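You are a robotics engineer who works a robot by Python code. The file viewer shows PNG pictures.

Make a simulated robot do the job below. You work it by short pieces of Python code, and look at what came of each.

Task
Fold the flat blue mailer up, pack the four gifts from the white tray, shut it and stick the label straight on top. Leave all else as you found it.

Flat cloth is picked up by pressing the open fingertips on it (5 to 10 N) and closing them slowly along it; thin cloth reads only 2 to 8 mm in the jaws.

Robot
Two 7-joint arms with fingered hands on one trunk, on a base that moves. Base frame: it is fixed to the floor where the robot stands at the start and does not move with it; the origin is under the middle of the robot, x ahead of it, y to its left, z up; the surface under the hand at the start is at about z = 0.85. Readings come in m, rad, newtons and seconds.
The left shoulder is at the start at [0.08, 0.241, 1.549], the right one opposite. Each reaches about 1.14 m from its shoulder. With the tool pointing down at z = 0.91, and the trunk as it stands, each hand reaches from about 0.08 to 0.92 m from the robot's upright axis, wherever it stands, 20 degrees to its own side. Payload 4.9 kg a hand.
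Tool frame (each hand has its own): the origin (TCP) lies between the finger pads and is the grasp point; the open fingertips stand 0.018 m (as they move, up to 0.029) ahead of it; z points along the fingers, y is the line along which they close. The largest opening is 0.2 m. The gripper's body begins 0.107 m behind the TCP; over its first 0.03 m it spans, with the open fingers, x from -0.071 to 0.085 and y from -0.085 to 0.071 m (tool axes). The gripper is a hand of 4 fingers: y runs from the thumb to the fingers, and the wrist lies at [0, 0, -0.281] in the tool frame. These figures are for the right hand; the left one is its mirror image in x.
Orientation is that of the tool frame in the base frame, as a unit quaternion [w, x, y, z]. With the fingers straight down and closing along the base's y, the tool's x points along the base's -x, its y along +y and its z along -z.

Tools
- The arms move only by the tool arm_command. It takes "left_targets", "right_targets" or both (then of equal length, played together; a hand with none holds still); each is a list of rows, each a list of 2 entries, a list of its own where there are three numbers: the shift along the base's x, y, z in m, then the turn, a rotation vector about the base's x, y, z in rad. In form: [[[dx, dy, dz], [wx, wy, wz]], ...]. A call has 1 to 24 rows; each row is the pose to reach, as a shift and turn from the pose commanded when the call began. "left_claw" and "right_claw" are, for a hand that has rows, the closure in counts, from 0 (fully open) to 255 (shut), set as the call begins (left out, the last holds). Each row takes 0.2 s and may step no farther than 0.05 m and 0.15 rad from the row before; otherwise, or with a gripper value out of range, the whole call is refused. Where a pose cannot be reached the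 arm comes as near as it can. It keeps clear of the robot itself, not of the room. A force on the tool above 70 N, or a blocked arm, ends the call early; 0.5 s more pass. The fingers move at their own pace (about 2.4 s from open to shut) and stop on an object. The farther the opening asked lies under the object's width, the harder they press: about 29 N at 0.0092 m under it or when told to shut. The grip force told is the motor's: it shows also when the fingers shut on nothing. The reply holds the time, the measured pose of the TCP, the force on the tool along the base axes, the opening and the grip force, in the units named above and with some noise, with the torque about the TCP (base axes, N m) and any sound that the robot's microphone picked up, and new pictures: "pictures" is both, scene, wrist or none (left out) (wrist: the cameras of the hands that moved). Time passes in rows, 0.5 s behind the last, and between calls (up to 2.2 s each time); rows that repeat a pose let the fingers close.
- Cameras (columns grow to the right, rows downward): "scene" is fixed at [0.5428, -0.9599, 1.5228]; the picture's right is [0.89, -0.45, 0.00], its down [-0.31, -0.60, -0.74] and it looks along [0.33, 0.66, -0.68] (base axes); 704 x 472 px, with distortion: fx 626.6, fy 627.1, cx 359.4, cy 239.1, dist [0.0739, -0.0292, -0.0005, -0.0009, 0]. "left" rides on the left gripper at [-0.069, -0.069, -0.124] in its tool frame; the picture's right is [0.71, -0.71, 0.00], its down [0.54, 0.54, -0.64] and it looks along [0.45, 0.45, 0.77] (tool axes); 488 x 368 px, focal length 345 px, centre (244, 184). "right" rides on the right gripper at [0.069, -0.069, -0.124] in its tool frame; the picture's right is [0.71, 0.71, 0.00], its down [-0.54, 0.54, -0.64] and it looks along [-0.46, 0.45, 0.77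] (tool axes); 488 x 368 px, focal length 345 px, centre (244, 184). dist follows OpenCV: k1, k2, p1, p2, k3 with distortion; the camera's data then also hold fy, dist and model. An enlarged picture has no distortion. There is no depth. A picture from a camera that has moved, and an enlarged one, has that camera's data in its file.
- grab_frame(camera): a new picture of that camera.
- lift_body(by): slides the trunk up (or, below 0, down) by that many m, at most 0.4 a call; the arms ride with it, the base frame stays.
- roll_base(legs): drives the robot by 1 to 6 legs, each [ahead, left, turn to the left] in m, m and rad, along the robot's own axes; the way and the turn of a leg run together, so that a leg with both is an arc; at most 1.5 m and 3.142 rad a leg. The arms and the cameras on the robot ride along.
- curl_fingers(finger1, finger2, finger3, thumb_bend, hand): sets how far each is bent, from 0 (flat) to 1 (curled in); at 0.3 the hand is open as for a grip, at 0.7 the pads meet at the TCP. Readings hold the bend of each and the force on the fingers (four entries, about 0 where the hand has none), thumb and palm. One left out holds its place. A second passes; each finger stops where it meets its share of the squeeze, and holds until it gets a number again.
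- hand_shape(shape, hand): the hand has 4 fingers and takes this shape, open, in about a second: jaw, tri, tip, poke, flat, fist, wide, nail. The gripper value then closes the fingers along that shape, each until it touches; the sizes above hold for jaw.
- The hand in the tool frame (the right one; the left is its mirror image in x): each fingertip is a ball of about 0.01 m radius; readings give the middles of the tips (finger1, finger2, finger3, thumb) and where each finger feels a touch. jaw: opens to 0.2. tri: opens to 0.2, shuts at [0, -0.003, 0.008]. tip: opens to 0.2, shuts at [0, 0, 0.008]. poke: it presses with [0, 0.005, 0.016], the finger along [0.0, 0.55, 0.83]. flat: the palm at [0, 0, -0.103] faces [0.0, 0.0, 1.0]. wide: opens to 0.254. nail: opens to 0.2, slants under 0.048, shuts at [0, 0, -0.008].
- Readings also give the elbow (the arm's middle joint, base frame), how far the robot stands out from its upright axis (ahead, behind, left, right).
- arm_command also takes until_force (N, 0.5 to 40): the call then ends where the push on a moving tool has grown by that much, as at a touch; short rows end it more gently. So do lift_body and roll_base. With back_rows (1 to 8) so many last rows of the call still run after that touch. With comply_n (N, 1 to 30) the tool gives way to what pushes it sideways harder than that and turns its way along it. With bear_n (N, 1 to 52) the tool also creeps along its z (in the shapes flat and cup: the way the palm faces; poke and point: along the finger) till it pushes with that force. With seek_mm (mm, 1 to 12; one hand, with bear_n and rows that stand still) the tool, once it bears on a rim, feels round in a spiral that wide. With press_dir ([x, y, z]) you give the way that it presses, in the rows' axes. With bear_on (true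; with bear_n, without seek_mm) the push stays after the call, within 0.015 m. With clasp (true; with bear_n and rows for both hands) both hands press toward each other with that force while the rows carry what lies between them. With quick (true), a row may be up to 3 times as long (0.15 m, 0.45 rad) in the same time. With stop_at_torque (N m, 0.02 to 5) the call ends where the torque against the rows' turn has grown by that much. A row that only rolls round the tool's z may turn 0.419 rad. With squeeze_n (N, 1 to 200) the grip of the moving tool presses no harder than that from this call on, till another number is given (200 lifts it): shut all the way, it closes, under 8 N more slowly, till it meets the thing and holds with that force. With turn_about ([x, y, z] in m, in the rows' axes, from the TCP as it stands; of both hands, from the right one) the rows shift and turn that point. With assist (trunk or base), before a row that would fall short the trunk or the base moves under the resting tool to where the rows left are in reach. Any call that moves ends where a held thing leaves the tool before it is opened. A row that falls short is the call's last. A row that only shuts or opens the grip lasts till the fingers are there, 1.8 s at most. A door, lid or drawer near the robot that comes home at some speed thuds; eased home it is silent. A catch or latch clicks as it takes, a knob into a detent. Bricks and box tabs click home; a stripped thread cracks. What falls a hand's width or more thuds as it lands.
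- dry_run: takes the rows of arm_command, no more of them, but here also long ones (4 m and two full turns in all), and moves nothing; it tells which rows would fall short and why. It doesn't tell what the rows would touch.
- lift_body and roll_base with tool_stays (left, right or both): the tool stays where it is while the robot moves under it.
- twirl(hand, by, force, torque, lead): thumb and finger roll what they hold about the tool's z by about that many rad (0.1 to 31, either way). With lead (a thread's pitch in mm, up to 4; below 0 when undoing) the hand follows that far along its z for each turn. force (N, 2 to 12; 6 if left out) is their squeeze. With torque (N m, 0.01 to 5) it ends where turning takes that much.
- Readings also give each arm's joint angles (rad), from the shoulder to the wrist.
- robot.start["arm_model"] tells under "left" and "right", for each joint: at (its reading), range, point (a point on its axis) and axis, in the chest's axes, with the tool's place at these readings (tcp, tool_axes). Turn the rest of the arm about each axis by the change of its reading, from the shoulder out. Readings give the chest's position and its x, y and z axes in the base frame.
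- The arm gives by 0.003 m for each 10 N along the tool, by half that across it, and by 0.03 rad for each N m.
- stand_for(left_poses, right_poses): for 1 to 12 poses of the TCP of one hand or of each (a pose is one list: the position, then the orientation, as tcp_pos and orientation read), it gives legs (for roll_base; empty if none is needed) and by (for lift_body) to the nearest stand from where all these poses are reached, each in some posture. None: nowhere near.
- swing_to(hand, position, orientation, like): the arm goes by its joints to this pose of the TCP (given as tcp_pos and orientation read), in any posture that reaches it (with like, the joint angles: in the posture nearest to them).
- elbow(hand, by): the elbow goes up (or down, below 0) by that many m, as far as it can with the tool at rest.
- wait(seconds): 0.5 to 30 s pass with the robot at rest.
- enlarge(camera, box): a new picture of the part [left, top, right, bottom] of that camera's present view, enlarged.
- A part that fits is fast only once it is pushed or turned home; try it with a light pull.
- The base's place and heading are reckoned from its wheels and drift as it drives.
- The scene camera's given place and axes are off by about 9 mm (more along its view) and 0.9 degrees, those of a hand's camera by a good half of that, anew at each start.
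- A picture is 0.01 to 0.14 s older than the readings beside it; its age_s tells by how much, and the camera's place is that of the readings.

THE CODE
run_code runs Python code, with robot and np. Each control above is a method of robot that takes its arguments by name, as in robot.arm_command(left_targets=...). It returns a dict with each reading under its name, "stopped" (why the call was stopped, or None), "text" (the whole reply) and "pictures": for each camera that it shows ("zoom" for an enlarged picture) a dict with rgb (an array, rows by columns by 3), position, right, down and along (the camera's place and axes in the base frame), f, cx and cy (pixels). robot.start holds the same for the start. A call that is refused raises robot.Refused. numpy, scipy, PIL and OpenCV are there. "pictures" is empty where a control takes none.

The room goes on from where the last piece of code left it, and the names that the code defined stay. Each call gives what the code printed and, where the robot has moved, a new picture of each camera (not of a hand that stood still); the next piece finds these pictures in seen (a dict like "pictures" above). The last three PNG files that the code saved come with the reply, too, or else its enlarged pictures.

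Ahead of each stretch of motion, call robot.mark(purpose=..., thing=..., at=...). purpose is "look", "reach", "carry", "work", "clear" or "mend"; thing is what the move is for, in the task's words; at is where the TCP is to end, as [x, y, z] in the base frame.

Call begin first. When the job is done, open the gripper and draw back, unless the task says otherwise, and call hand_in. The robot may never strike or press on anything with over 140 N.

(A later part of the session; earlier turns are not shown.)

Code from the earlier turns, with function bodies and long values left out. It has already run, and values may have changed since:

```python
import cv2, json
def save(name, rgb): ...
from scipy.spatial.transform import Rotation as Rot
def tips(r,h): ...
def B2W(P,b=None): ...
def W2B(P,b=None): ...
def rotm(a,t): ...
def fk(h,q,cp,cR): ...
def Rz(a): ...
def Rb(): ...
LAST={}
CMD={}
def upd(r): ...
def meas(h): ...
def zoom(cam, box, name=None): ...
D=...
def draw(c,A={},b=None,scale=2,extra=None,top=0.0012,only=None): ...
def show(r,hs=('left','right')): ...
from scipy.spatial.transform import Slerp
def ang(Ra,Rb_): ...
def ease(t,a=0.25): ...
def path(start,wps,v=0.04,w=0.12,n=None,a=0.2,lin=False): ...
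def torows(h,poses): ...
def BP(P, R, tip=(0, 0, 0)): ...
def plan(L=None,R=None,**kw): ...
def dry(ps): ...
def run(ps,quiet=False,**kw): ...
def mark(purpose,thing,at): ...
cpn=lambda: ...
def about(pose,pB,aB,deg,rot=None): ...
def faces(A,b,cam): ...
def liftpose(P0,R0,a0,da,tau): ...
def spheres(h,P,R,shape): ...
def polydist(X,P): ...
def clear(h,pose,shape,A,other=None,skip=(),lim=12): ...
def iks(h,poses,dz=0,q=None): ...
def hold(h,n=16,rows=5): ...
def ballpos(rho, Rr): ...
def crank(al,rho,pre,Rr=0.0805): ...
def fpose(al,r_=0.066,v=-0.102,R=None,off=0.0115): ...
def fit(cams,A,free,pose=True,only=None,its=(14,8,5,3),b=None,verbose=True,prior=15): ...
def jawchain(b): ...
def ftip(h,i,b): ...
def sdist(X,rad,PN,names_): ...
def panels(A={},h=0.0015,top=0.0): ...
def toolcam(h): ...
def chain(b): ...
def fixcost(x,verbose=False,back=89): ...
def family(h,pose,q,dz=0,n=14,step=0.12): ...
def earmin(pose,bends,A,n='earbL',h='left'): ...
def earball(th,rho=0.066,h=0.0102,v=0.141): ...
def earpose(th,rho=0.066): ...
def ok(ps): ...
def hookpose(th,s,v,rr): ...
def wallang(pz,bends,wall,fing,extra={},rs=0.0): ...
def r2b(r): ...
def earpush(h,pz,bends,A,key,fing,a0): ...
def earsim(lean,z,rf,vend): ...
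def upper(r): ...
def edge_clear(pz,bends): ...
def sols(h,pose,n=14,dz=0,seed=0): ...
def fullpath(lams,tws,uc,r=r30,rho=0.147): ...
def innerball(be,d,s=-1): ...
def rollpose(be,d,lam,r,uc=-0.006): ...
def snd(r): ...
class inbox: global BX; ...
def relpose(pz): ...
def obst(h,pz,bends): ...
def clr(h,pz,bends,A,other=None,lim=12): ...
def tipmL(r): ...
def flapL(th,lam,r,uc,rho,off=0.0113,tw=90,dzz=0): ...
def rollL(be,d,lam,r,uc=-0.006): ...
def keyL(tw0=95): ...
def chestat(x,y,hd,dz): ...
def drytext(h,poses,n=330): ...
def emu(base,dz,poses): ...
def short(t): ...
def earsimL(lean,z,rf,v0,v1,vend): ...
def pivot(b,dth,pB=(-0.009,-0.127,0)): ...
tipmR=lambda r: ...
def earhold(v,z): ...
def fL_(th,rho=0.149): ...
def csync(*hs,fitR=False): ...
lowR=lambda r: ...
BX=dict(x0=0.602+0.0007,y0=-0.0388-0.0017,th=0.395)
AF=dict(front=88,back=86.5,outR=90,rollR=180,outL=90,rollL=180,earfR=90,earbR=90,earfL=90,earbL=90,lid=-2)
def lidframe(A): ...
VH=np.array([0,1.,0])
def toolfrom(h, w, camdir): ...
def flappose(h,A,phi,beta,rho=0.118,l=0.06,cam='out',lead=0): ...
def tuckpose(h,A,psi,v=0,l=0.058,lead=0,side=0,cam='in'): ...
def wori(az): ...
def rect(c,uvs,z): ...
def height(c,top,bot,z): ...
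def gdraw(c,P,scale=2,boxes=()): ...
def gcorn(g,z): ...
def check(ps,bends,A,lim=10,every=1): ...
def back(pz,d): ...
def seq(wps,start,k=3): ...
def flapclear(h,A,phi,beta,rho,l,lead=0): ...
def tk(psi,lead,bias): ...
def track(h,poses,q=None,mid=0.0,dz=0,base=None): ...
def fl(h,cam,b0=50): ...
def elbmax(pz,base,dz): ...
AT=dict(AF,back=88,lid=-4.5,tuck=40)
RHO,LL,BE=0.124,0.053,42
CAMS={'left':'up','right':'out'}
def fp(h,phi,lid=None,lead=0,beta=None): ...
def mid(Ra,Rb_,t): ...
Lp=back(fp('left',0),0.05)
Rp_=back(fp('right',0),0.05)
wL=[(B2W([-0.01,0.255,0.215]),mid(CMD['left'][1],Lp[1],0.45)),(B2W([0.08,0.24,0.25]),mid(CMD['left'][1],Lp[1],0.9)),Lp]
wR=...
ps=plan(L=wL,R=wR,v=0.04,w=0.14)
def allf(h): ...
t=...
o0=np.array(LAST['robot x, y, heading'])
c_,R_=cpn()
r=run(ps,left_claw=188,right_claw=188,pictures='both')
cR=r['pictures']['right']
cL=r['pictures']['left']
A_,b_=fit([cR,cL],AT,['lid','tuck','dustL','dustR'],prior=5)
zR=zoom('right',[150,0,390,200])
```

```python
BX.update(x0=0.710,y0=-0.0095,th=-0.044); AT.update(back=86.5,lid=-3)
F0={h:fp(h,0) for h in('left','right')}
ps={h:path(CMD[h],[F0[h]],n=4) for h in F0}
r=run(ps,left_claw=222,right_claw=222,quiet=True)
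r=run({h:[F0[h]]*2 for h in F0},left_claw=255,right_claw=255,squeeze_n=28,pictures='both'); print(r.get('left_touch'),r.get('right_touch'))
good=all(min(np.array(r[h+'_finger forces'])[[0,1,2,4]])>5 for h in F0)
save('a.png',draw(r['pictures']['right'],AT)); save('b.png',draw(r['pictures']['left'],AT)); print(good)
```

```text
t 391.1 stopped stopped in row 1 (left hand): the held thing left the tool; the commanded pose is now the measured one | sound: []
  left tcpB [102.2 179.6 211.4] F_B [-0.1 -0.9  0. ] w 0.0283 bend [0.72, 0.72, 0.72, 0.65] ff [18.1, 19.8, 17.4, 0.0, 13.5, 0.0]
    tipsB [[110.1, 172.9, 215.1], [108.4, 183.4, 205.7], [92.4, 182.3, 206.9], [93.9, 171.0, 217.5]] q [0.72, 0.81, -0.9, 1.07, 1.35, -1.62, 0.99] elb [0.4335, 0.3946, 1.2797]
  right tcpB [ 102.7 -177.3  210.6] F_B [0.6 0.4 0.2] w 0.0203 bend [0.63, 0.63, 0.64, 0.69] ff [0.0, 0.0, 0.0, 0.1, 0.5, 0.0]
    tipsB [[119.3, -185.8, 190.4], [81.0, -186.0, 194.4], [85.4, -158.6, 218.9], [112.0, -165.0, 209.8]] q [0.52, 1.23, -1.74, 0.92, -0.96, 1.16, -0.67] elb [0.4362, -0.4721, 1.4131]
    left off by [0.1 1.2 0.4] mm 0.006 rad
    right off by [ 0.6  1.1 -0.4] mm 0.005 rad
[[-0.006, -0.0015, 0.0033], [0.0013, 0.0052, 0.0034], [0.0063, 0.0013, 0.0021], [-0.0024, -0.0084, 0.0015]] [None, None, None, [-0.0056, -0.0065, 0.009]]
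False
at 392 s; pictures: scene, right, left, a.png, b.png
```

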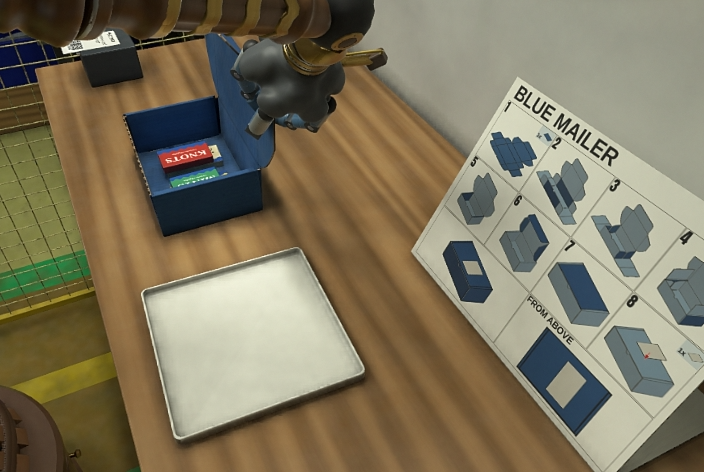

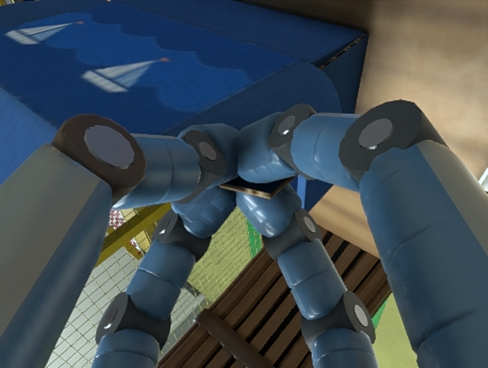

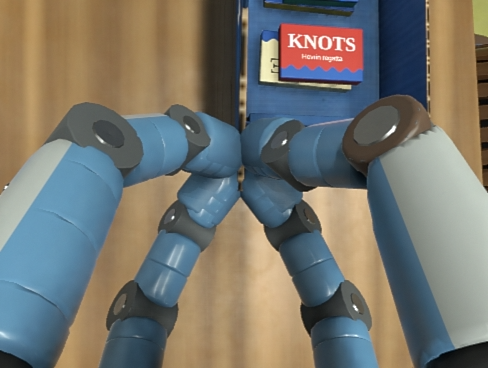

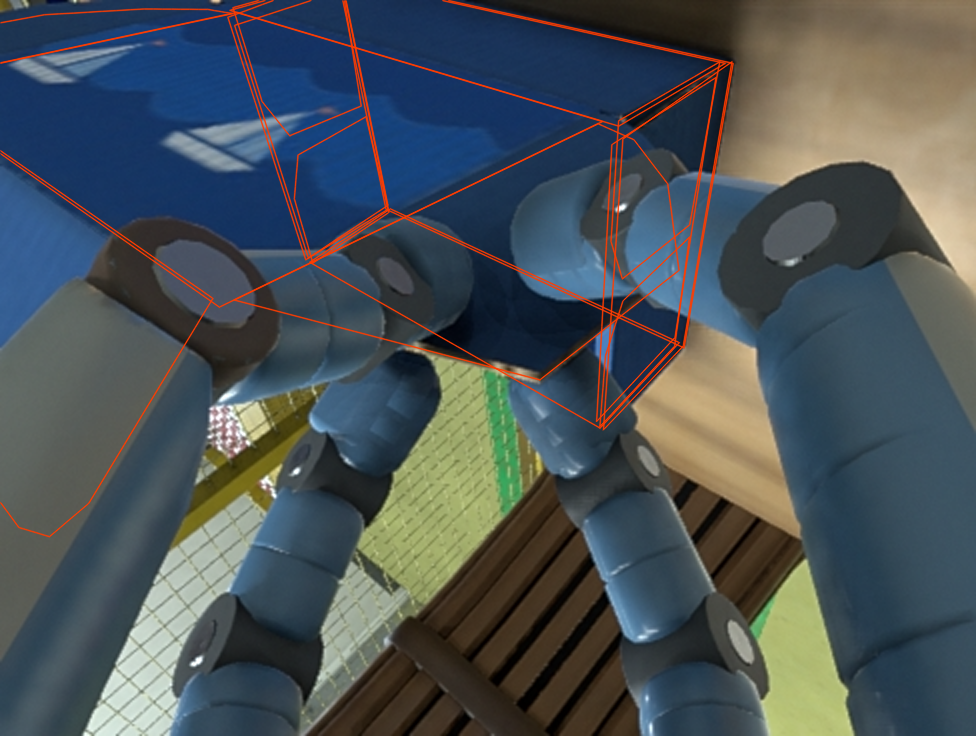

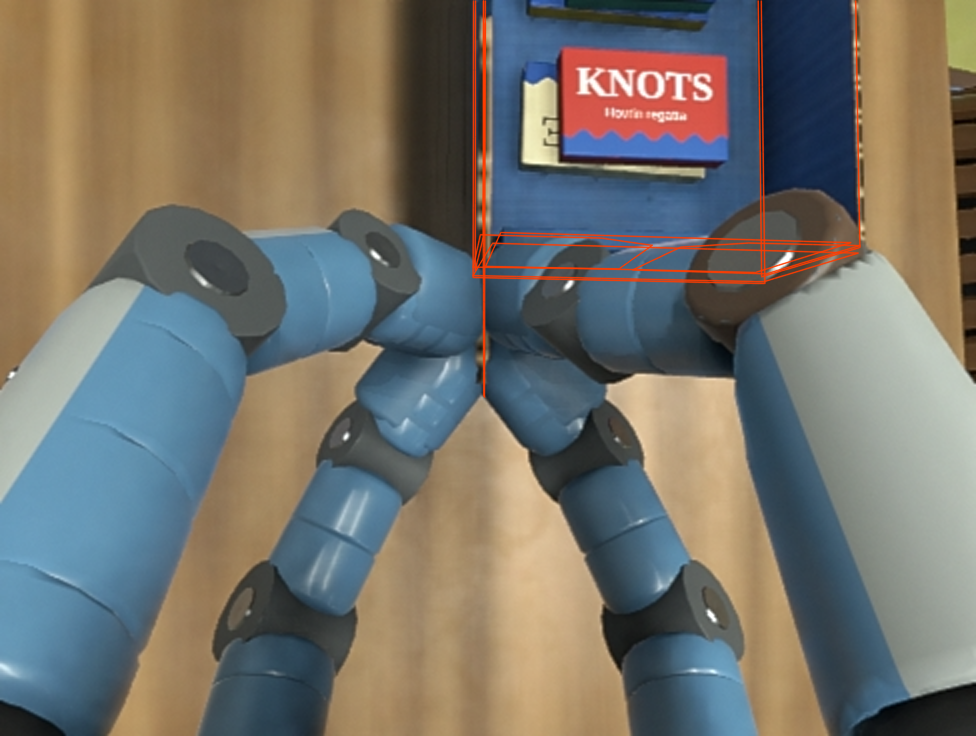

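```python
r=upd(robot.wait(seconds=0.5)); show(r); print(r.get('left_touch'),r.get('right_touch'))
for h in('left','right'): CMD[h]=(CMD[h][0],meas(h)[1])
csync('left','right')
Hh,rh,dh=lidframe(AT)
for h in('left','right'):
    T=np.array(r[h+'_tcp_pos'])+np.array(r[h+'_touch'])@meas(h)[1].T if all(t is not None for t in r[h+'_touch']) else tips(r,h)
    X=W2B(T)-Hh; print(h,'rho',(X@rh*1e3).round(1),'l',((abs(X[:,1])-0.12)*1e3).round(1),'d',(X@dh*1e3).round(1),((CMD[h][0]-meas(h)[0])*1e3).round(1))
zR=zoom('right',[170,110,330,240]); zL=zoom('left',[170,100,330,230]); save('a.png',draw(zR,AT)); save('b.png',draw(zL,AT))
```

```text
t 392.1 stopped None | sound: []
  left tcpB [101.3 178.3 212.2] F_B [ 0.  -2.6 -0.1] w 0.0281 bend [0.72, 0.72, 0.72, 0.65] ff [18.3, 20.6, 17.2, 0.1, 13.6, 0.0]
    tipsB [[109.1, 171.7, 215.9], [107.5, 182.1, 206.5], [91.5, 181.1, 207.7], [92.9, 169.7, 218.3]] q [0.72, 0.81, -0.9, 1.07, 1.35, -1.62, 0.99] elb [0.4335, 0.3946, 1.2797]
  right tcpB [ 102.5 -178.2  208.8] F_B [-0.3  3.1 -0.2] w 0.0196 bend [0.72, 0.71, 0.71, 0.67] ff [0.0, 14.5, 16.1, 0.0, 34.7, 0.1]
    tipsB [[108.9, -184.5, 202.2], [91.8, -183.7, 202.2], [90.9, -170.3, 214.3], [107.8, -172.1, 207.6]] q [0.52, 1.23, -1.74, 0.92, -0.96, 1.16, -0.67] elb [0.4362, -0.4721, 1.4131]
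[[-0.0065, -0.001, 0.0026], [0.0005, 0.0052, 0.0027], [0.0057, 0.0009, 0.0024], [-0.0032, -0.0082, 0.0022]] [None, [0.0026, 0.0084, 0.0018], [-0.0088, -0.0013, 0.0025], [-0.0007, -0.0033, 0.0038]]
left rho [132.7 126.4 126.2 134.9] l [52.6 59.5 60.2 50.9] d [-2.9 -2.3  4.4  4.6] [ 0.6  1.4 -0.8]
right rho [122.  120.1 132.  127.3] l [64.5 63.7 50.3 52.1] d [-7.8  9.3 11.5 -6. ] [-0.7 -0.2  2.7]
at 392 s; pictures: scene, a.png, b.png
```

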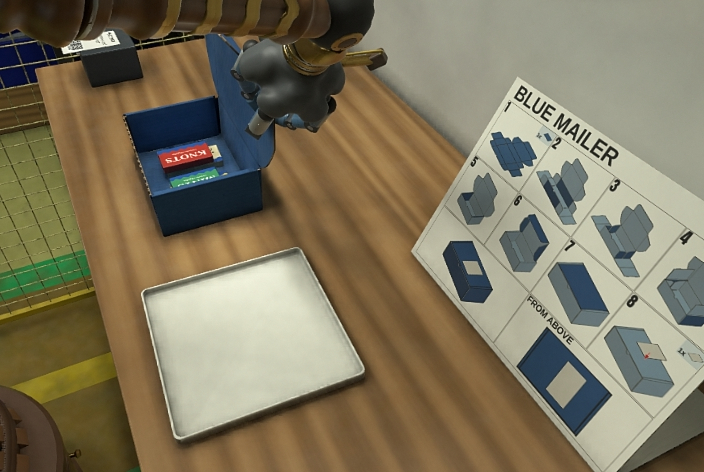

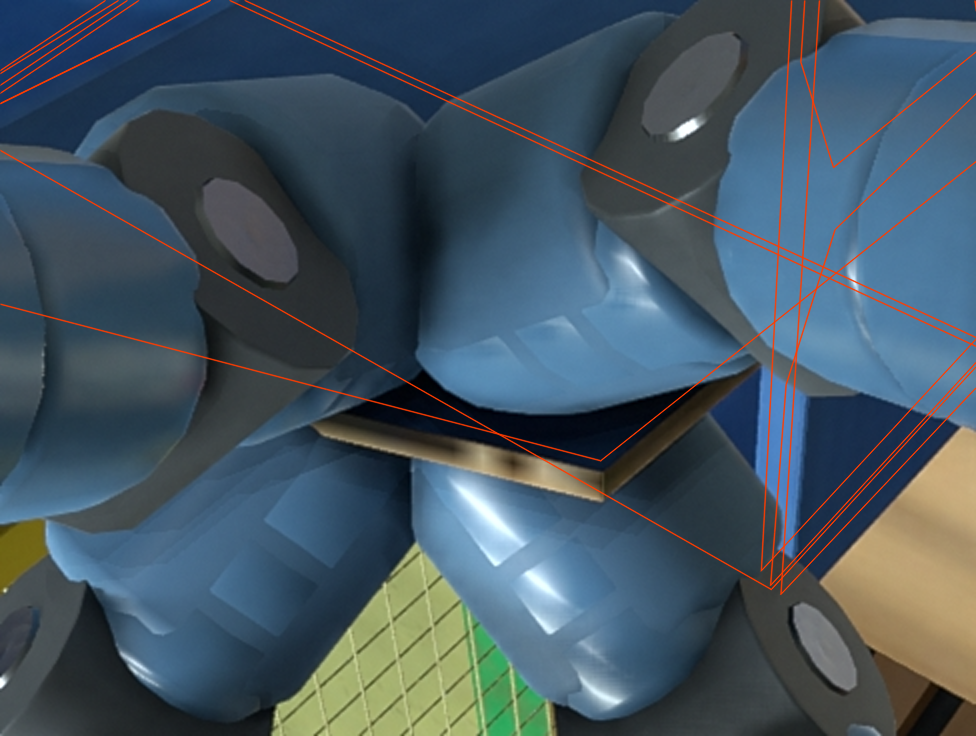

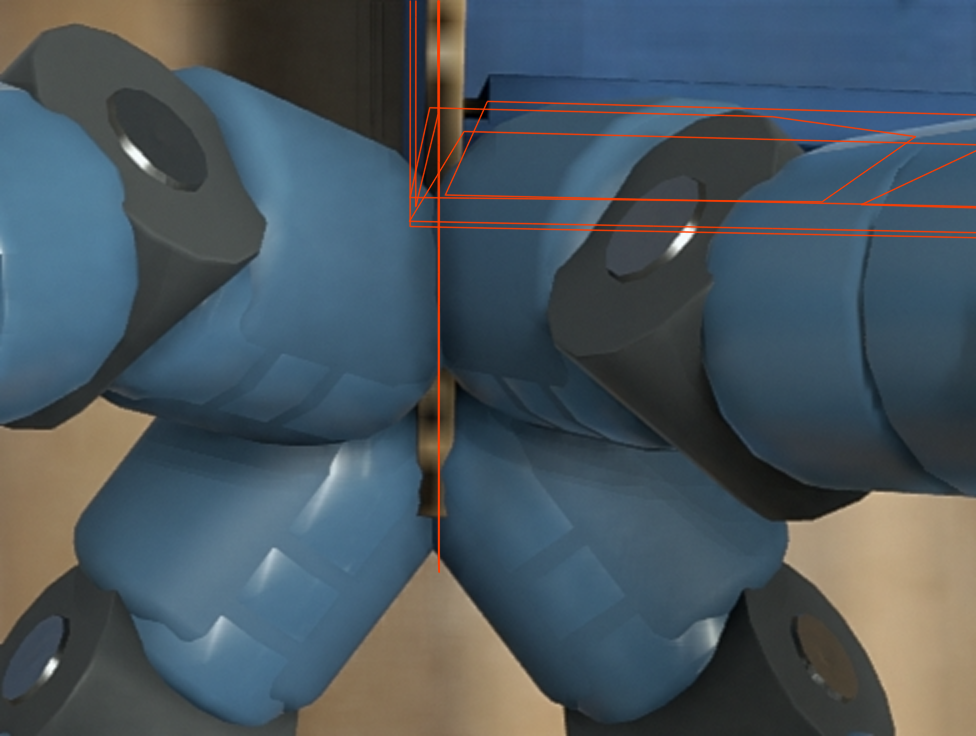

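```python
P0={h:CMD[h] for h in('left','right')}
def fold(h,phi,lid=0):
    sg=1 if h=='left' else -1
    pz=about(P0[h],Hh+sg*D['vl']*VH,rh,sg*phi)
    return about(pz,Hh,[0,-1,0],lid) if lid else pz
ph=96*ease(np.arange(1,17)/16,0.2)
ps={h:[fold(h,p) for p in ph] for h in P0}; g_=ok(ps)
for h in P0: print(h,(W2B(ps[h][-1][0])*1e3).round(1),clr(h,ps[h][-1],[0.7]*4,dict(AT,dustL=-60,dustR=-60),lim=20))
if g_:
    mark('work','mailer (dust flaps)',ps['right'][-1][0])
    r=run(ps,pictures='both'); snd(r)
    cS=r['pictures']['scene']; cR=r['pictures']['right']; cL=r['pictures']['left']; A_=dict(AT,dustL=96,dustR=96)
    save('a.png',draw(cR,A_)); save('b.png',draw(cL,A_)); save('c.png',draw(cS,A_)[0:560,100:700])
```

```text
16 rows: ok
left [ 43.1 113.4 218. ] ['f4.0-tuck 15']
right [  44.6 -113.6  218. ] ['f3.0-tuck 13']
t 396.3 stopped None | sound: []
  left tcpB [ 42.4 113.1 220.1] F_B [ 1.1  2.9 -2.3] w 0.0266 bend [0.72, 0.72, 0.72, 0.66] ff [0.1, 26.2, 22.7, 0.1, 13.0, 0.0]
    tipsB [[48.1, 122.3, 223.8], [37.0, 120.7, 214.4], [38.4, 104.8, 214.3], [52.5, 104.7, 223.2]] q [0.72, 0.23, -1.02, 1.96, -0.12, -1.52, 2.86] elb [0.2512, 0.2749, 1.138]
  right tcpB [  42.2 -116.3  218.2] F_B [ 0.  -2.5  0. ] w 0.0186 bend [0.72, 0.71, 0.71, 0.68] ff [0.0, 15.3, 21.7, 0.0, 44.8, 0.0]
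    tipsB [[35.5, -122.7, 212.9], [37.1, -106.0, 211.4], [52.3, -107.4, 221.4], [49.2, -122.0, 216.9]] q [0.55, 1.18, -1.87, 1.82, -2.67, 1.34, 2.31] elb [0.4175, -0.4687, 1.3875]
    left off by [-0.8 -0.3  2.1] mm 0.009 rad
    right off by [-2.4 -2.7  0.2] mm 0.005 rad
sound: []
at 396 s; pictures: scene, right, left, a.png, b.png, c.png
```

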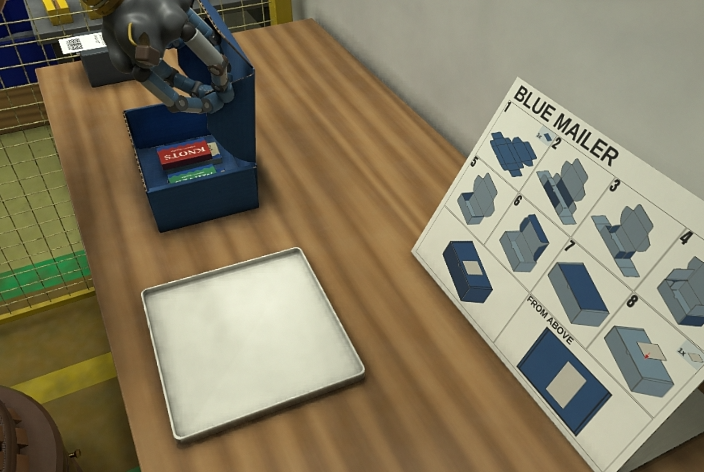

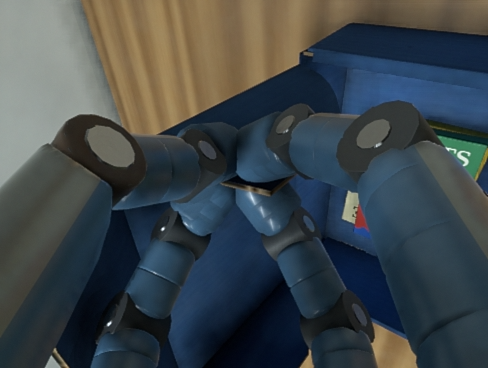

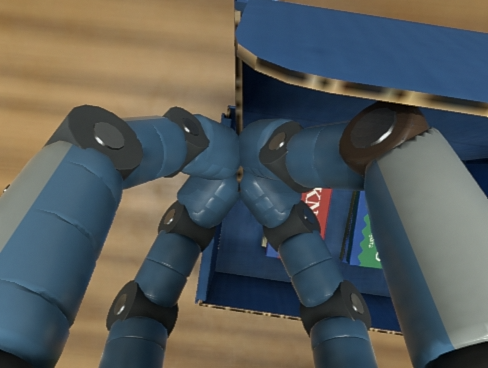

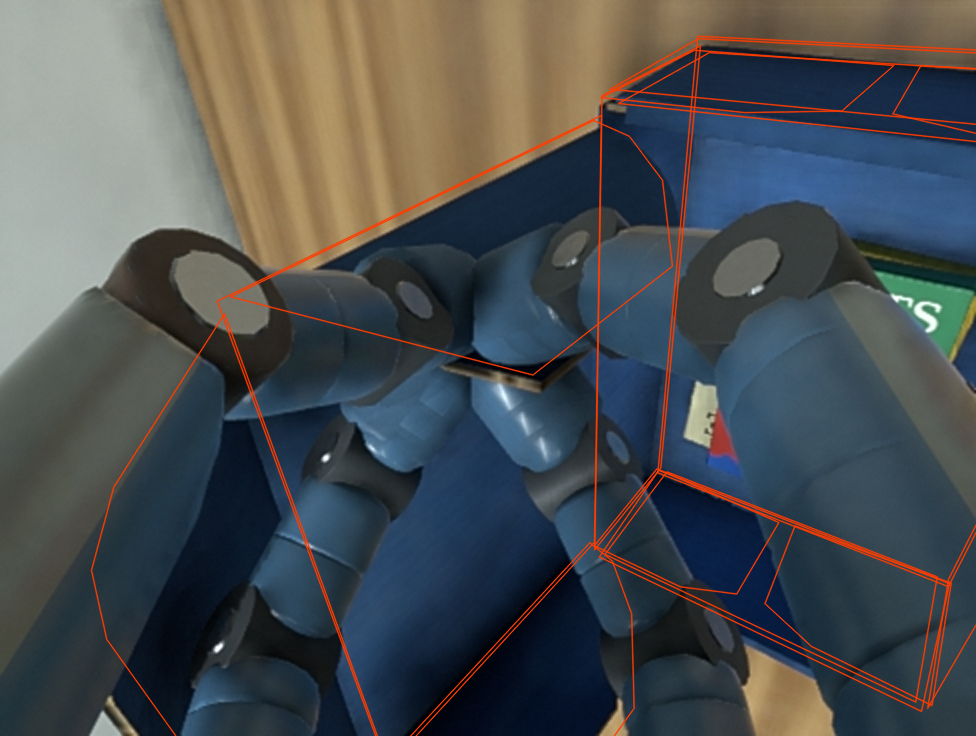

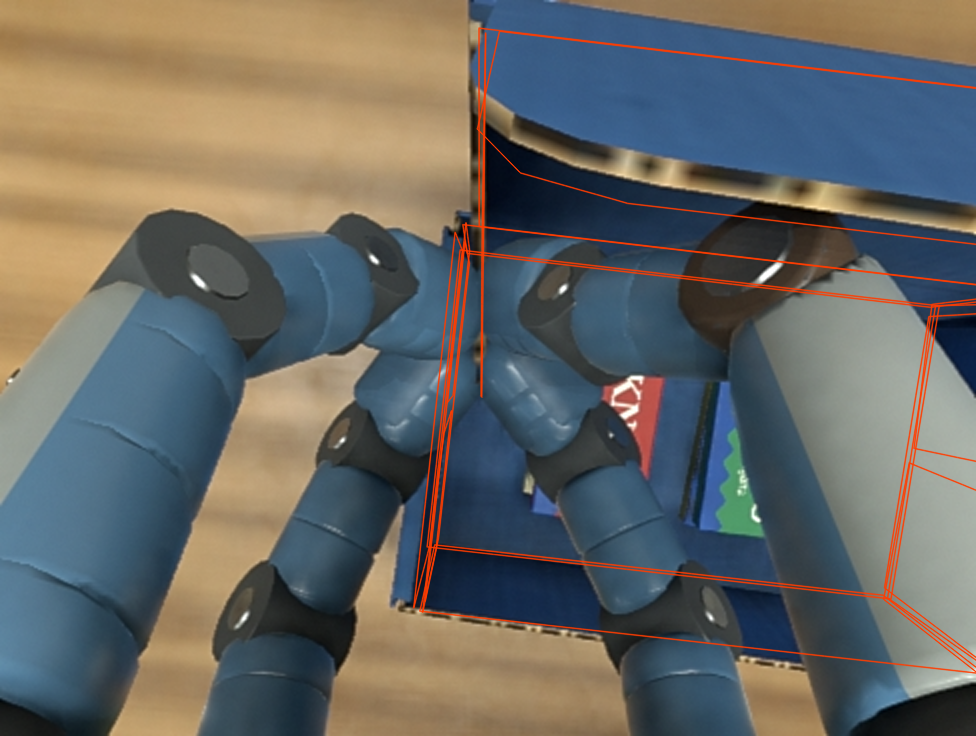

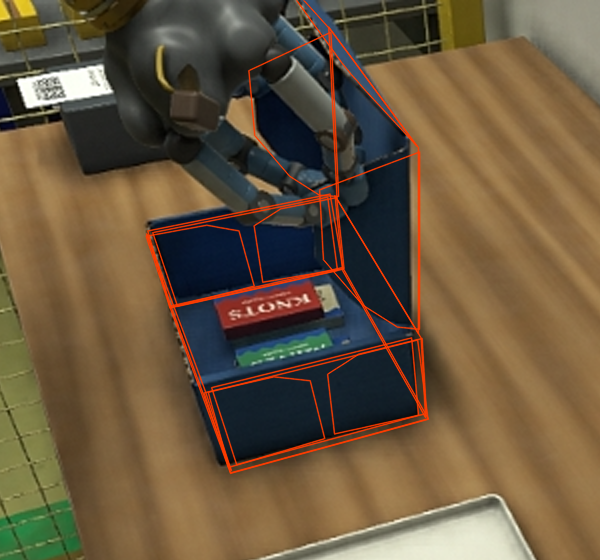

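```python
b0=dict(BX,y0=BX['y0']+0.005,x0=BX['x0']-0.002)
A_,b_=fit([cR,cL,cS],dict(AT,dustL=95,dustR=95),['lid','tuck','dustL','dustR','pitch','tilt','dz'],b=b0,prior=5,its=(10,6,4,3))
save('a.png',draw(cR,A_,b_)); save('b.png',draw(cL,A_,b_)); save('c.png',draw(cS,A_,b_)[0:560,100:700])
ls=50*ease(np.arange(1,13)/12,0.2)
ps={h:[fold(h,96,l_) for l_ in ls] for h in P0}; t=robot.dry_run(**{h+'_targets':torows(h,x) for h,x in ps.items()})['text'].split('\n'); print([x[:300] for x in t if 'fingertips' not in x])
```

```text
fit {'x0': 0.7086, 'y0': -0.0033, 'th': -0.0912} {'lid': -0.7, 'tuck': 38.3, 'dustL': 102.9, 'dustR': 115.7, 'pitch': 1.3, 'tilt': -0.1, 'dz': 4.1} n 394 med 0.80 mm
["left hand would fall short: row 8, 9, 10, 11, 12 (row 8: the arm would meet the robot's body; short by 0.004 m and 0.035 rad; another posture of the arm reaches the last pose; with assist the robot looks for a place from which the rows are in reach)", 'right hand would fall short: row 5, 6, 7, 8, 9, 10, 11, 12 (row 5: joint 5, 7 at its end (1 is at the shoulder); short by 0.013 m and 0.087 rad; another posture of the arm reaches the last pose; with assist the robot looks for a place from which the rows are in reach)']
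at 396 s; pictures: scene, a.png, b.png, c.png
```

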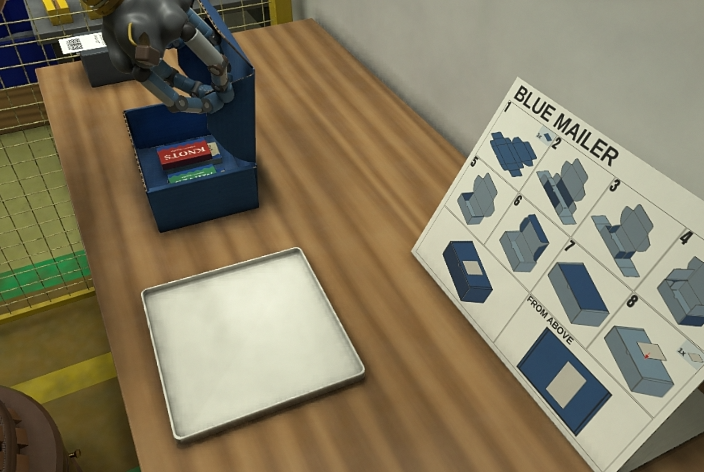

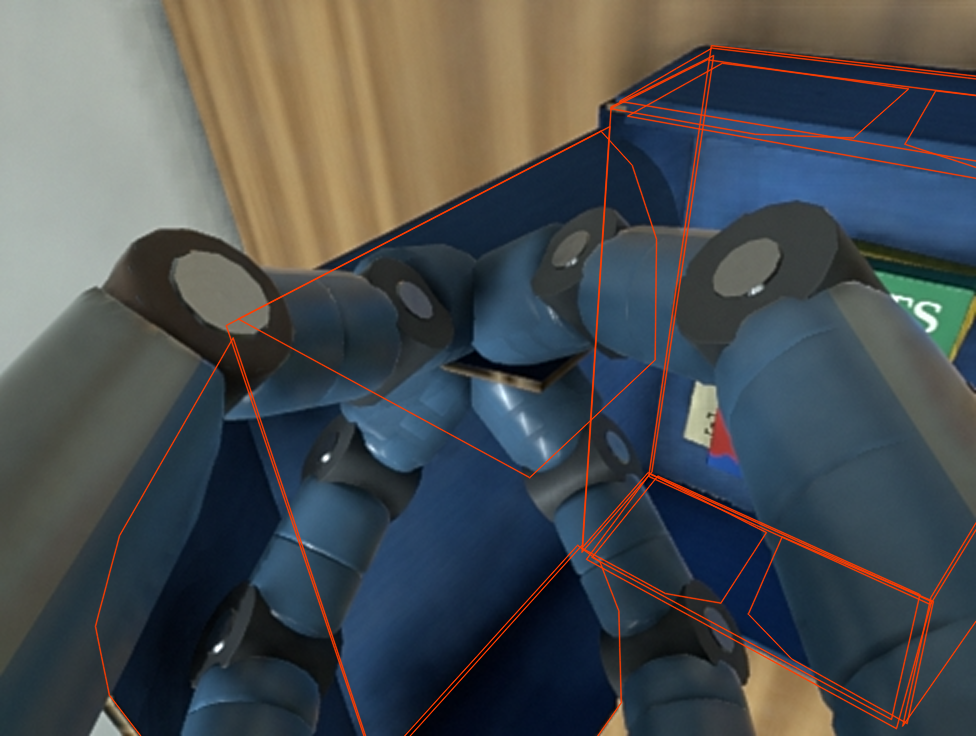

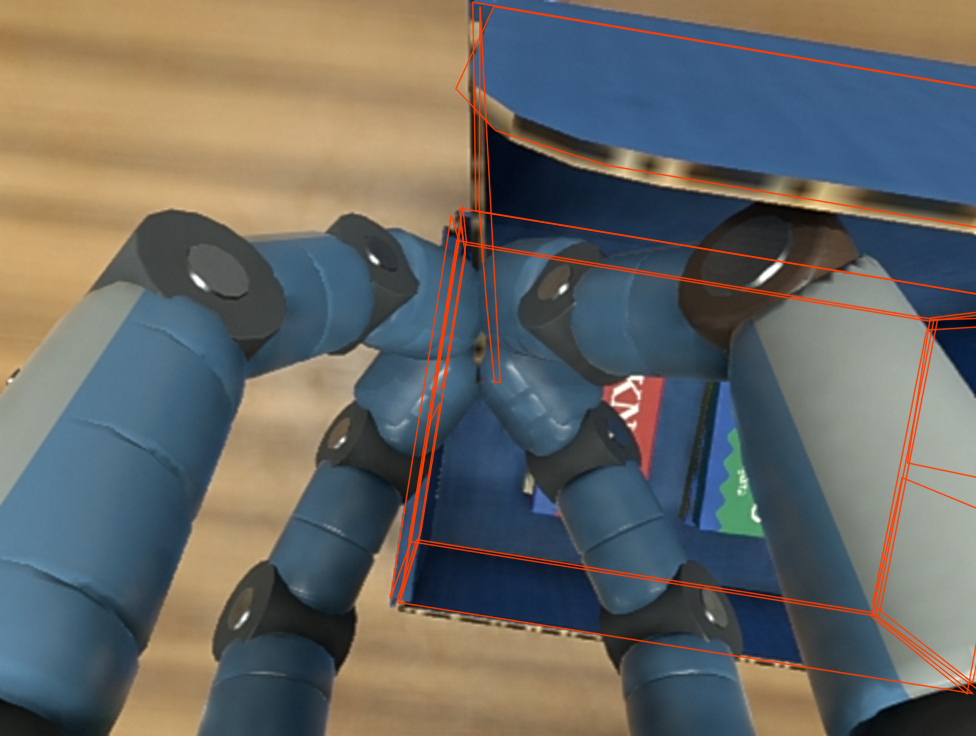

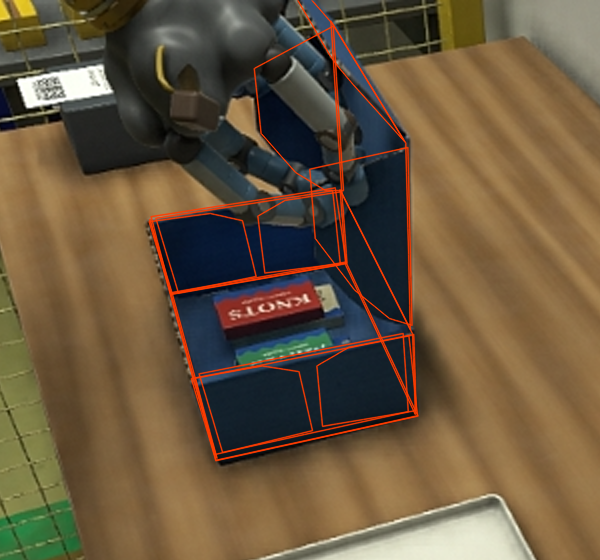

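```python
def drytwo(base,dz,ps,pre=4):
    W={}
    for h,x in ps.items():
        e=emu(base,dz,[CMD[h]]+x); W[h]=path(CMD[h],[e[0]],n=pre,a=0)+e[1:]
    t=robot.dry_run(**{h+'_targets':torows(h,x) for h,x in W.items()})['text'].split('\n'); return [x[:130] for x in t if 'fingertips' not in x]
for dx in(0,-0.06):
  for dz in(0.08,-0.08,-0.15,-0.22,-0.3,-0.38):
    base=o0+[dx,0,0]; print(dx,dz,'%.2f'%max(elbmax(p,base,dz) for p in [CMD['left']]+ps['left']),drytwo(base,dz,ps))
for h in('left','right'):
    print(h); family(h,CMD[h],LAST[h+'_joint angles'])
```

```text
0 0.08 0.47 ["left hand would fall short: row 11, 12, 13, 14, 15, 16 (row 11: the arm would meet the robot's body; short by 0.011 m and 0.087 ra", 'right hand would fall short: row 8, 9, 10, 11, 12, 13, 14, 15, 16 (row 8: joint 5, 7 at its end (1 is at the shoulder); short by 0']
0 -0.08 0.50 ["left hand would fall short: row 13, 14, 15, 16 (row 13: the arm would meet the robot's body; short by 0.004 m and 0.035 rad; the l", 'right hand would fall short: row 10, 11, 12, 13, 14, 15, 16 (row 10: joint 5, 7 at its end (1 is at the shoulder); short by 0.015 ']
0 -0.15 0.51 ["left hand would fall short: row 14, 15, 16 (row 14: the arm would meet the robot's body; short by 0.006 m and 0.052 rad; another p", 'right hand would fall short: row 10, 11, 12, 13, 14, 15, 16 (row 10: joint 5, 7 at its end (1 is at the shoulder); short by 0.006 ']
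0 -0.22 0.51 ['right hand would fall short: row 11, 12, 13, 14, 15, 16 (row 11: joint 5, 7 at its end (1 is at the shoulder); short by 0.007 m an']
0 -0.3 0.51 ['right hand would fall short: row 12, 13, 14, 15, 16 (row 12: joint 5, 7 at its end (1 is at the shoulder); short by 0.006 m and 0.']
0 -0.38 0.51 ['right hand would fall short: row 13, 14, 15, 16 (row 13: joint 5, 7 at its end (1 is at the shoulder); short by 0.005 m and 0.035 ']
-0.06 0.08 0.45 ['right hand would fall short: row 9, 10, 11, 12, 13, 14, 15, 16 (row 9: joint 5, 7 at its end (1 is at the shoulder); short by 0.01']
-0.06 -0.08 0.49 ["left hand would fall short: row 14, 15, 16 (row 14: the arm would meet the robot's body; short by 0.005 m and 0.035 rad; another p", 'right hand would fall short: row 10, 11, 12, 13, 14, 15, 16 (row 10: joint 5, 7 at its end (1 is at the shoulder); short by 0.011 ']
-0.06 -0.15 0.50 ["left hand would fall short: row 15, 16 (row 15: the arm would meet the robot's body; short by 0.008 m and 0.052 rad; another postu", 'right hand would fall short: row 11, 12, 13, 14, 15, 16 (row 11: joint 5, 7 at its end (1 is at the shoulder); short by 0.014 m an']
-0.06 -0.22 0.51 ['right hand would fall short: row 11, 12, 13, 14, 15, 16 (row 11: joint 5, 7 at its end (1 is at the shoulder); short by 0.004 m an']
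-0.06 -0.3 0.51 ['right hand would fall short: row 12, 13, 14, 15, 16 (row 12: joint 5, 7 at its end (1 is at the shoulder); short by 0.004 m and 0.']
-0.06 -0.38 0.51 ['right hand would fall short: row 13, 14, 15, 16 (row 13: joint 5, 7 at its end (1 is at the shoulder); short by 0.003 m and 0.017 ']
left
    [ 0.89  0.37 -1.29  1.93 -0.02 -1.53  3.  ] m 0.00 [0.28 0.32 1.16]
    [ 0.89  0.37 -1.29  1.93 -0.02 -1.53  3.  ] m 0.00 [0.28 0.32 1.16]
    [ 0.89  0.37 -1.29  1.93 -0.02 -1.53  3.  ] m 0.00 [0.28 0.32 1.16]
    [ 0.89  0.37 -1.29  1.93 -0.02 -1.53  3.  ] m 0.00 [0.28 0.32 1.16]
    [ 0.89  0.37 -1.29  1.93 -0.02 -1.53  3.  ] m 0.00 [0.28 0.32 1.16]
    [ 0.77  0.27 -1.1   1.93 -0.08 -1.52  2.89] m 0.11 [0.26 0.28 1.14]
    [ 0.49  0.19 -0.75  1.93 -0.15 -1.51  2.78] m 0.22 [0.25 0.25 1.14]
    [ 0.18  0.15 -0.39  1.93 -0.18 -1.5   2.72] m 0.29 [0.24 0.22 1.13]
    [-0.14  0.14 -0.04  1.93 -0.21 -1.49  2.67] m 0.34 [0.23 0.2  1.13]
    [-0.46  0.15  0.31  1.93 -0.24 -1.48  2.62] m 0.39 [0.23 0.18 1.13]
    [-0.77  0.18  0.67  1.93 -0.27 -1.46  2.56] m 0.45 [0.22 0.16 1.14]
    [-1.06  0.25  1.02  1.93 -0.32 -1.43  2.46] m 0.54 [0.21 0.12 1.14]
    [-1.27  0.41  1.35  1.93 -0.41 -1.37  2.28] m 0.60 [0.2  0.06 1.16]
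    [-1.32  0.67  1.59  1.93 -0.51 -1.24  2.03] m 0.55 [ 0.21 -0.04  1.22]
    [-1.27  0.95  1.78  1.93 -0.59 -1.08  1.74] m 0.60 [ 0.23 -0.11  1.3 ]
right
    [ 0.14  1.77 -2.48  1.79 -2.4   0.86  3.  ] m 0.00 [ 0.51 -0.34  1.63]
    [ 0.14  1.77 -2.48  1.79 -2.4   0.86  3.  ] m 0.00 [ 0.51 -0.34  1.63]
    [ 0.14  1.77 -2.48  1.79 -2.4   0.86  3.  ] m 0.00 [ 0.51 -0.34  1.63]
    [ 0.14  1.77 -2.48  1.79 -2.4   0.86  3.  ] m 0.00 [ 0.51 -0.34  1.63]
    [ 0.14  1.77 -2.48  1.79 -2.4   0.86  3.  ] m 0.00 [ 0.51 -0.34  1.63]
    [ 0.26  1.65 -2.32  1.79 -2.43  0.98  2.83] m 0.17 [ 0.5  -0.39  1.58]
    [ 0.42  1.44 -2.08  1.79 -2.52  1.16  2.58] m 0.34 [ 0.47 -0.44  1.49]
    [ 0.53  1.19 -1.87  1.79 -2.65  1.32  2.31] m 0.21 [ 0.42 -0.47  1.39]
    [ 0.59  0.93 -1.66  1.79 -2.81  1.43  2.04] m 0.05 [ 0.37 -0.45  1.3 ]
at 396 s; pictures: scene
```

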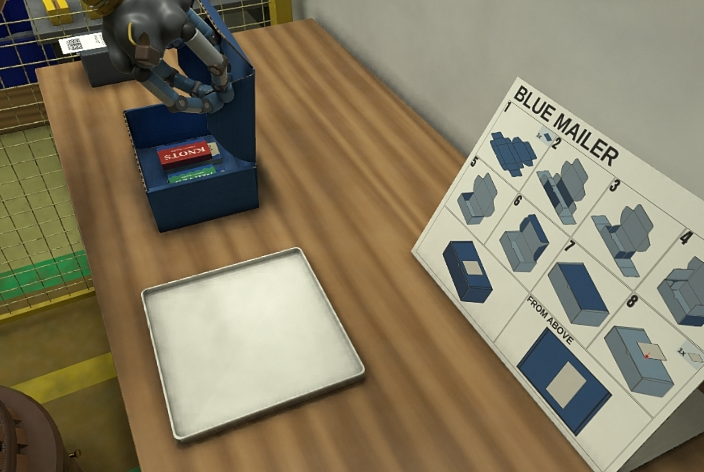

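```python
import re,time
Pc={h:CMD[h] for h in('left','right')}
def lidpose(h,lid,slip=0,yaw=0,dx=0,dy=0,down=0):
    P,R=Pc[h]; tip=P+R@np.array([0,0,0.003]); c=B2W(Hh); M=rotm(Rb()@np.array([0,-1.,0]),np.radians(lid)); M2=rotm(Rb()@np.array([0,-1.,0]),np.radians(lid-slip))
    tip=c+M@(tip-c); R=M2@R; o=B2W([0,0,0]); Z=Rz(yaw); tip=o+Z@(tip-o)+[dx,dy,-down]; R=Z@R
    return tip-R@np.array([0,0,0.003]),R
def firstfail(ps):
    t=robot.dry_run(**{h+'_targets':torows(h,x) for h,x in ps.items()})['text'].split('\n'); o={}
    for x in t:
        m=re.match(r'(left|right) hand would fall short: row (\d+).*?\(row \d+: ([^;(]*)',x)
        if m: o[m.group(1)[0]]=(int(m.group(2)),m.group(3)[:28])
    return o
t0=time.time()
for yaw in(0,0.25,0.5):
  for dx,dy in((0,0),(0.08,0),(0.08,-0.08),(0.08,0.08)):
    for slip in(0,15):
        ps={h:[lidpose(h,48*k/12,slip*min(1,k/8),yaw*min(1,k/6),dx*min(1,k/6),dy*min(1,k/6)) for k in range(1,13)] for h in Pc}
        print(yaw,dx,dy,slip,firstfail(ps))
print(time.time()-t0)
```

```text
0 0 0 0 {'l': (9, 'the arm would meet the robot'), 'r': (4, 'joint 5, 7 at its end ')}
0 0 0 15 {'l': (12, 'the arm would meet the robot'), 'r': (7, 'joint 5, 7 at its end ')}
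0 0.08 0 0 {'r': (5, 'joint 5, 7 at its end ')}
0 0.08 0 15 {'r': (8, 'joint 5, 7 at its end ')}
0 0.08 -0.08 0 {'r': (5, 'joint 5, 7 at its end ')}
0 0.08 -0.08 15 {'l': (9, 'joint 7 at its end '), 'r': (7, 'joint 5, 7 at its end ')}
0 0.08 0.08 0 {'r': (6, 'joint 5, 7 at its end ')}
0 0.08 0.08 15 {'r': (9, 'joint 5, 7 at its end ')}
0.25 0 0 0 {'l': (6, 'the arm would meet the robot'), 'r': (4, 'joint 5, 7 at its end ')}
0.25 0 0 15 {'l': (9, 'the arm would meet the robot'), 'r': (6, 'joint 5, 7 at its end ')}
0.25 0.08 0 0 {'r': (4, 'joint 5, 7 at its end ')}
0.25 0.08 0 15 {'r': (6, 'joint 5 at its end ')}
0.25 0.08 -0.08 0 {'r': (4, 'joint 5, 7 at its end ')}
0.25 0.08 -0.08 15 {'r': (5, 'joint 5 at its end ')}
0.25 0.08 0.08 0 {'r': (5, 'joint 5, 7 at its end ')}
0.25 0.08 0.08 15 {'r': (8, 'joint 5, 7 at its end ')}
0.5 0 0 0 {'r': (4, 'joint 5, 7 at its end ')}
0.5 0 0 15 {'r': (5, 'joint 5 at its end ')}
0.5 0.08 0 0 {'r': (3, 'joint 5 at its end ')}
0.5 0.08 0 15 {'l': (10, 'joint 7 at its end ')}
0.5 0.08 -0.08 0 {'l': (6, 'joint 7 at its end '), 'r': (3, 'joint 5 at its end ')}
0.5 0.08 -0.08 15 {'l': (7, 'joint 7 at its end ')}
0.5 0.08 0.08 0 {'r': (4, 'joint 5, 7 at its end ')}
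0.5 0.08 0.08 15 {'r': (7, 'joint 5 at its end ')}
20.424644470214844
at 396 s; pictures: scene
```

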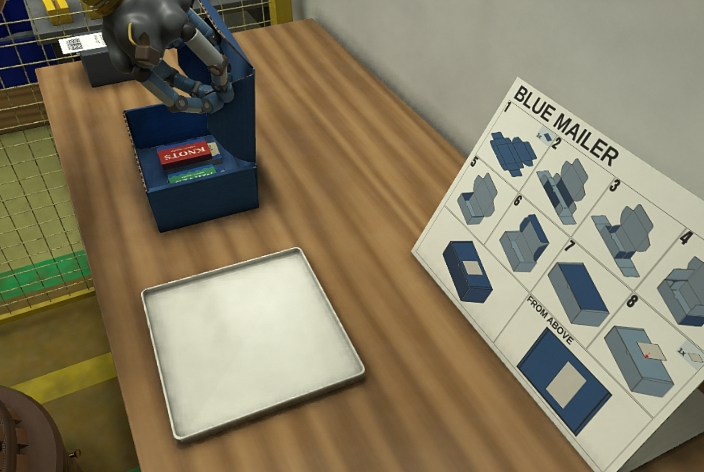

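```python
for yaw in(0,-0.15,-0.3):
  for dx,dy in((0,0),(0.03,0),(0.03,0.04),(0.05,0.03)):
        f=lambda k,n:min(1,k/n)
        ps={'left':[lidpose('left',4*k,8*f(k,12),yaw*f(k,7),dx*f(k,7),dy*f(k,7),0.004*f(k,2)) for k in range(1,13)],'right':[lidpose('right',4*k,14*f(k,8),yaw*f(k,7),dx*f(k,7),dy*f(k,7),0.004*f(k,2)) for k in range(1,13)]}
        print(yaw,dx,dy,firstfail(ps))
```

```text
0 0 0 {'l': (10, 'the arm would meet the robot'), 'r': (7, 'joint 5, 7 at its end ')}
0 0.03 0 {'l': (10, 'the arm would meet the robot'), 'r': (7, 'joint 5, 7 at its end ')}
0 0.03 0.04 {'l': (12, 'the arm would meet the robot'), 'r': (8, 'joint 5, 7 at its end ')}
0 0.05 0.03 {'l': (12, 'the arm would meet the robot'), 'r': (8, 'joint 5, 7 at its end ')}
-0.15 0 0 {'r': (7, 'joint 5, 7 at its end ')}
-0.15 0.03 0 {'r': (8, 'joint 5, 7 at its end ')}
-0.15 0.03 0.04 {'r': (8, 'joint 5, 7 at its end ')}
-0.15 0.05 0.03 {'r': (9, 'joint 5, 7 at its end ')}
-0.3 0 0 {'r': (8, 'joint 5, 7 at its end ')}
-0.3 0.03 0 {'r': (8, 'joint 5, 7 at its end ')}
-0.3 0.03 0.04 {'r': (9, 'joint 5, 7 at its end ')}
-0.3 0.05 0.03 {'r': (9, 'joint 5, 7 at its end ')}
at 396 s; pictures: scene
```

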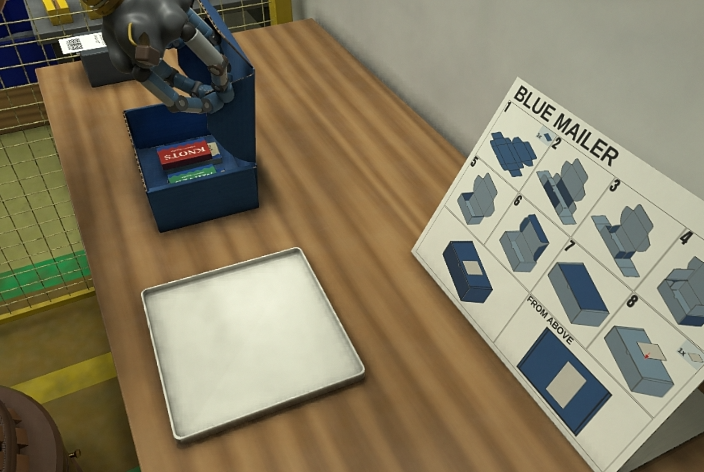

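```python
YAW,DX,DY=-0.15,0.03,0.02
def st1(h,s):
    e1=float(ease(np.array([min(1,s/0.7)]),0.3)[0]); e2=float(ease(np.array([s]),0.25)[0])
    return lidpose(h,30*e2,(5 if h=='left' else 15)*e2,YAW*e1,DX*e1,DY*e1,0.0035*e2)
ps={h:[st1(h,k/12) for k in range(1,13)] for h in Pc}; ff_=firstfail(ps); print(ff_)
bN=dict(x0=BX['x0']+DX-0.001,y0=BX['y0']+DY+0.004,th=BX['th']+YAW-0.012)
with inbox(bN):
    for h in ps: print(h,clr(h,ps[h][-1],[0.7]*4,dict(AT,lid=28,dustL=-60,dustR=-60),lim=20))
if not ff_:
    mark('work','mailer (lid)',ps['right'][-1][0])
    r=run(ps,pictures='both'); snd(r); BX.update(bN)
    cS=r['pictures']['scene']; cR=r['pictures']['right']; cL=r['pictures']['left']; A_=dict(AT,lid=28,tuck=38,dustL=96,dustR=96)
    A_,b_=fit([cR,cL,cS],A_,['lid','tuck','back','pitch'],prior=5,its=(10,6,4,3))
    save('a.png',draw(cR,A_,b_)); save('b.png',draw(cL,A_,b_)); zS=zoom('scene',[100,40,310,250]); save('c.png',cv2.resize(zS['rgb'],None,fx=1.6,fy=1.6,interpolation=cv2.INTER_CUBIC))
```

```text
{}
left ['f4.0-tuck 8']
right ['f3.0-tuck -9']
t 399.1 stopped None | sound: []
  left tcpB [ 27.5 134.8 176.4] F_B [-0.5  1.3  2.9] w 0.0269 bend [0.72, 0.72, 0.72, 0.65] ff [25.0, 26.3, 26.8, 0.0, 13.0, 0.0]
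    tipsB [[32.5, 143.4, 182.2], [24.5, 141.6, 169.2], [26.0, 125.0, 170.7], [34.0, 125.4, 183.4]] q [0.92, -0.28, -0.8, 1.95, 0.01, -0.7, 2.15] elb [0.0846, 0.1424, 1.1317]
  right tcpB [ -7.3 -88.4 179.4] F_B [-5.3 -3.7 12.8] w 0.0196 bend [0.72, 0.7, 0.71, 0.67] ff [0.0, 15.8, 21.9, 0.1, 49.1, 0.0]
    tipsB [[-14.4, -93.5, 172.4], [-7.0, -77.7, 169.8], [2.8, -80.8, 185.5], [-2.3, -94.6, 180.6]] q [0.28, 1.31, -2.23, 1.83, -2.88, 1.5, 3.01] elb [0.4778, -0.3866, 1.429]
    left off by [ 0.2 -1.4  2. ] mm 0.005 rad
    right off by [-2.3  0.   3.9] mm 0.017 rad
sound: []
fit {'x0': 0.7316, 'y0': 0.0149, 'th': -0.2382} {'lid': 28.1, 'tuck': 39.5, 'back': 86.5, 'pitch': 2.9} n 348 med 0.92 mm
at 399 s; pictures: scene, right, left, a.png, b.png, c.png
```

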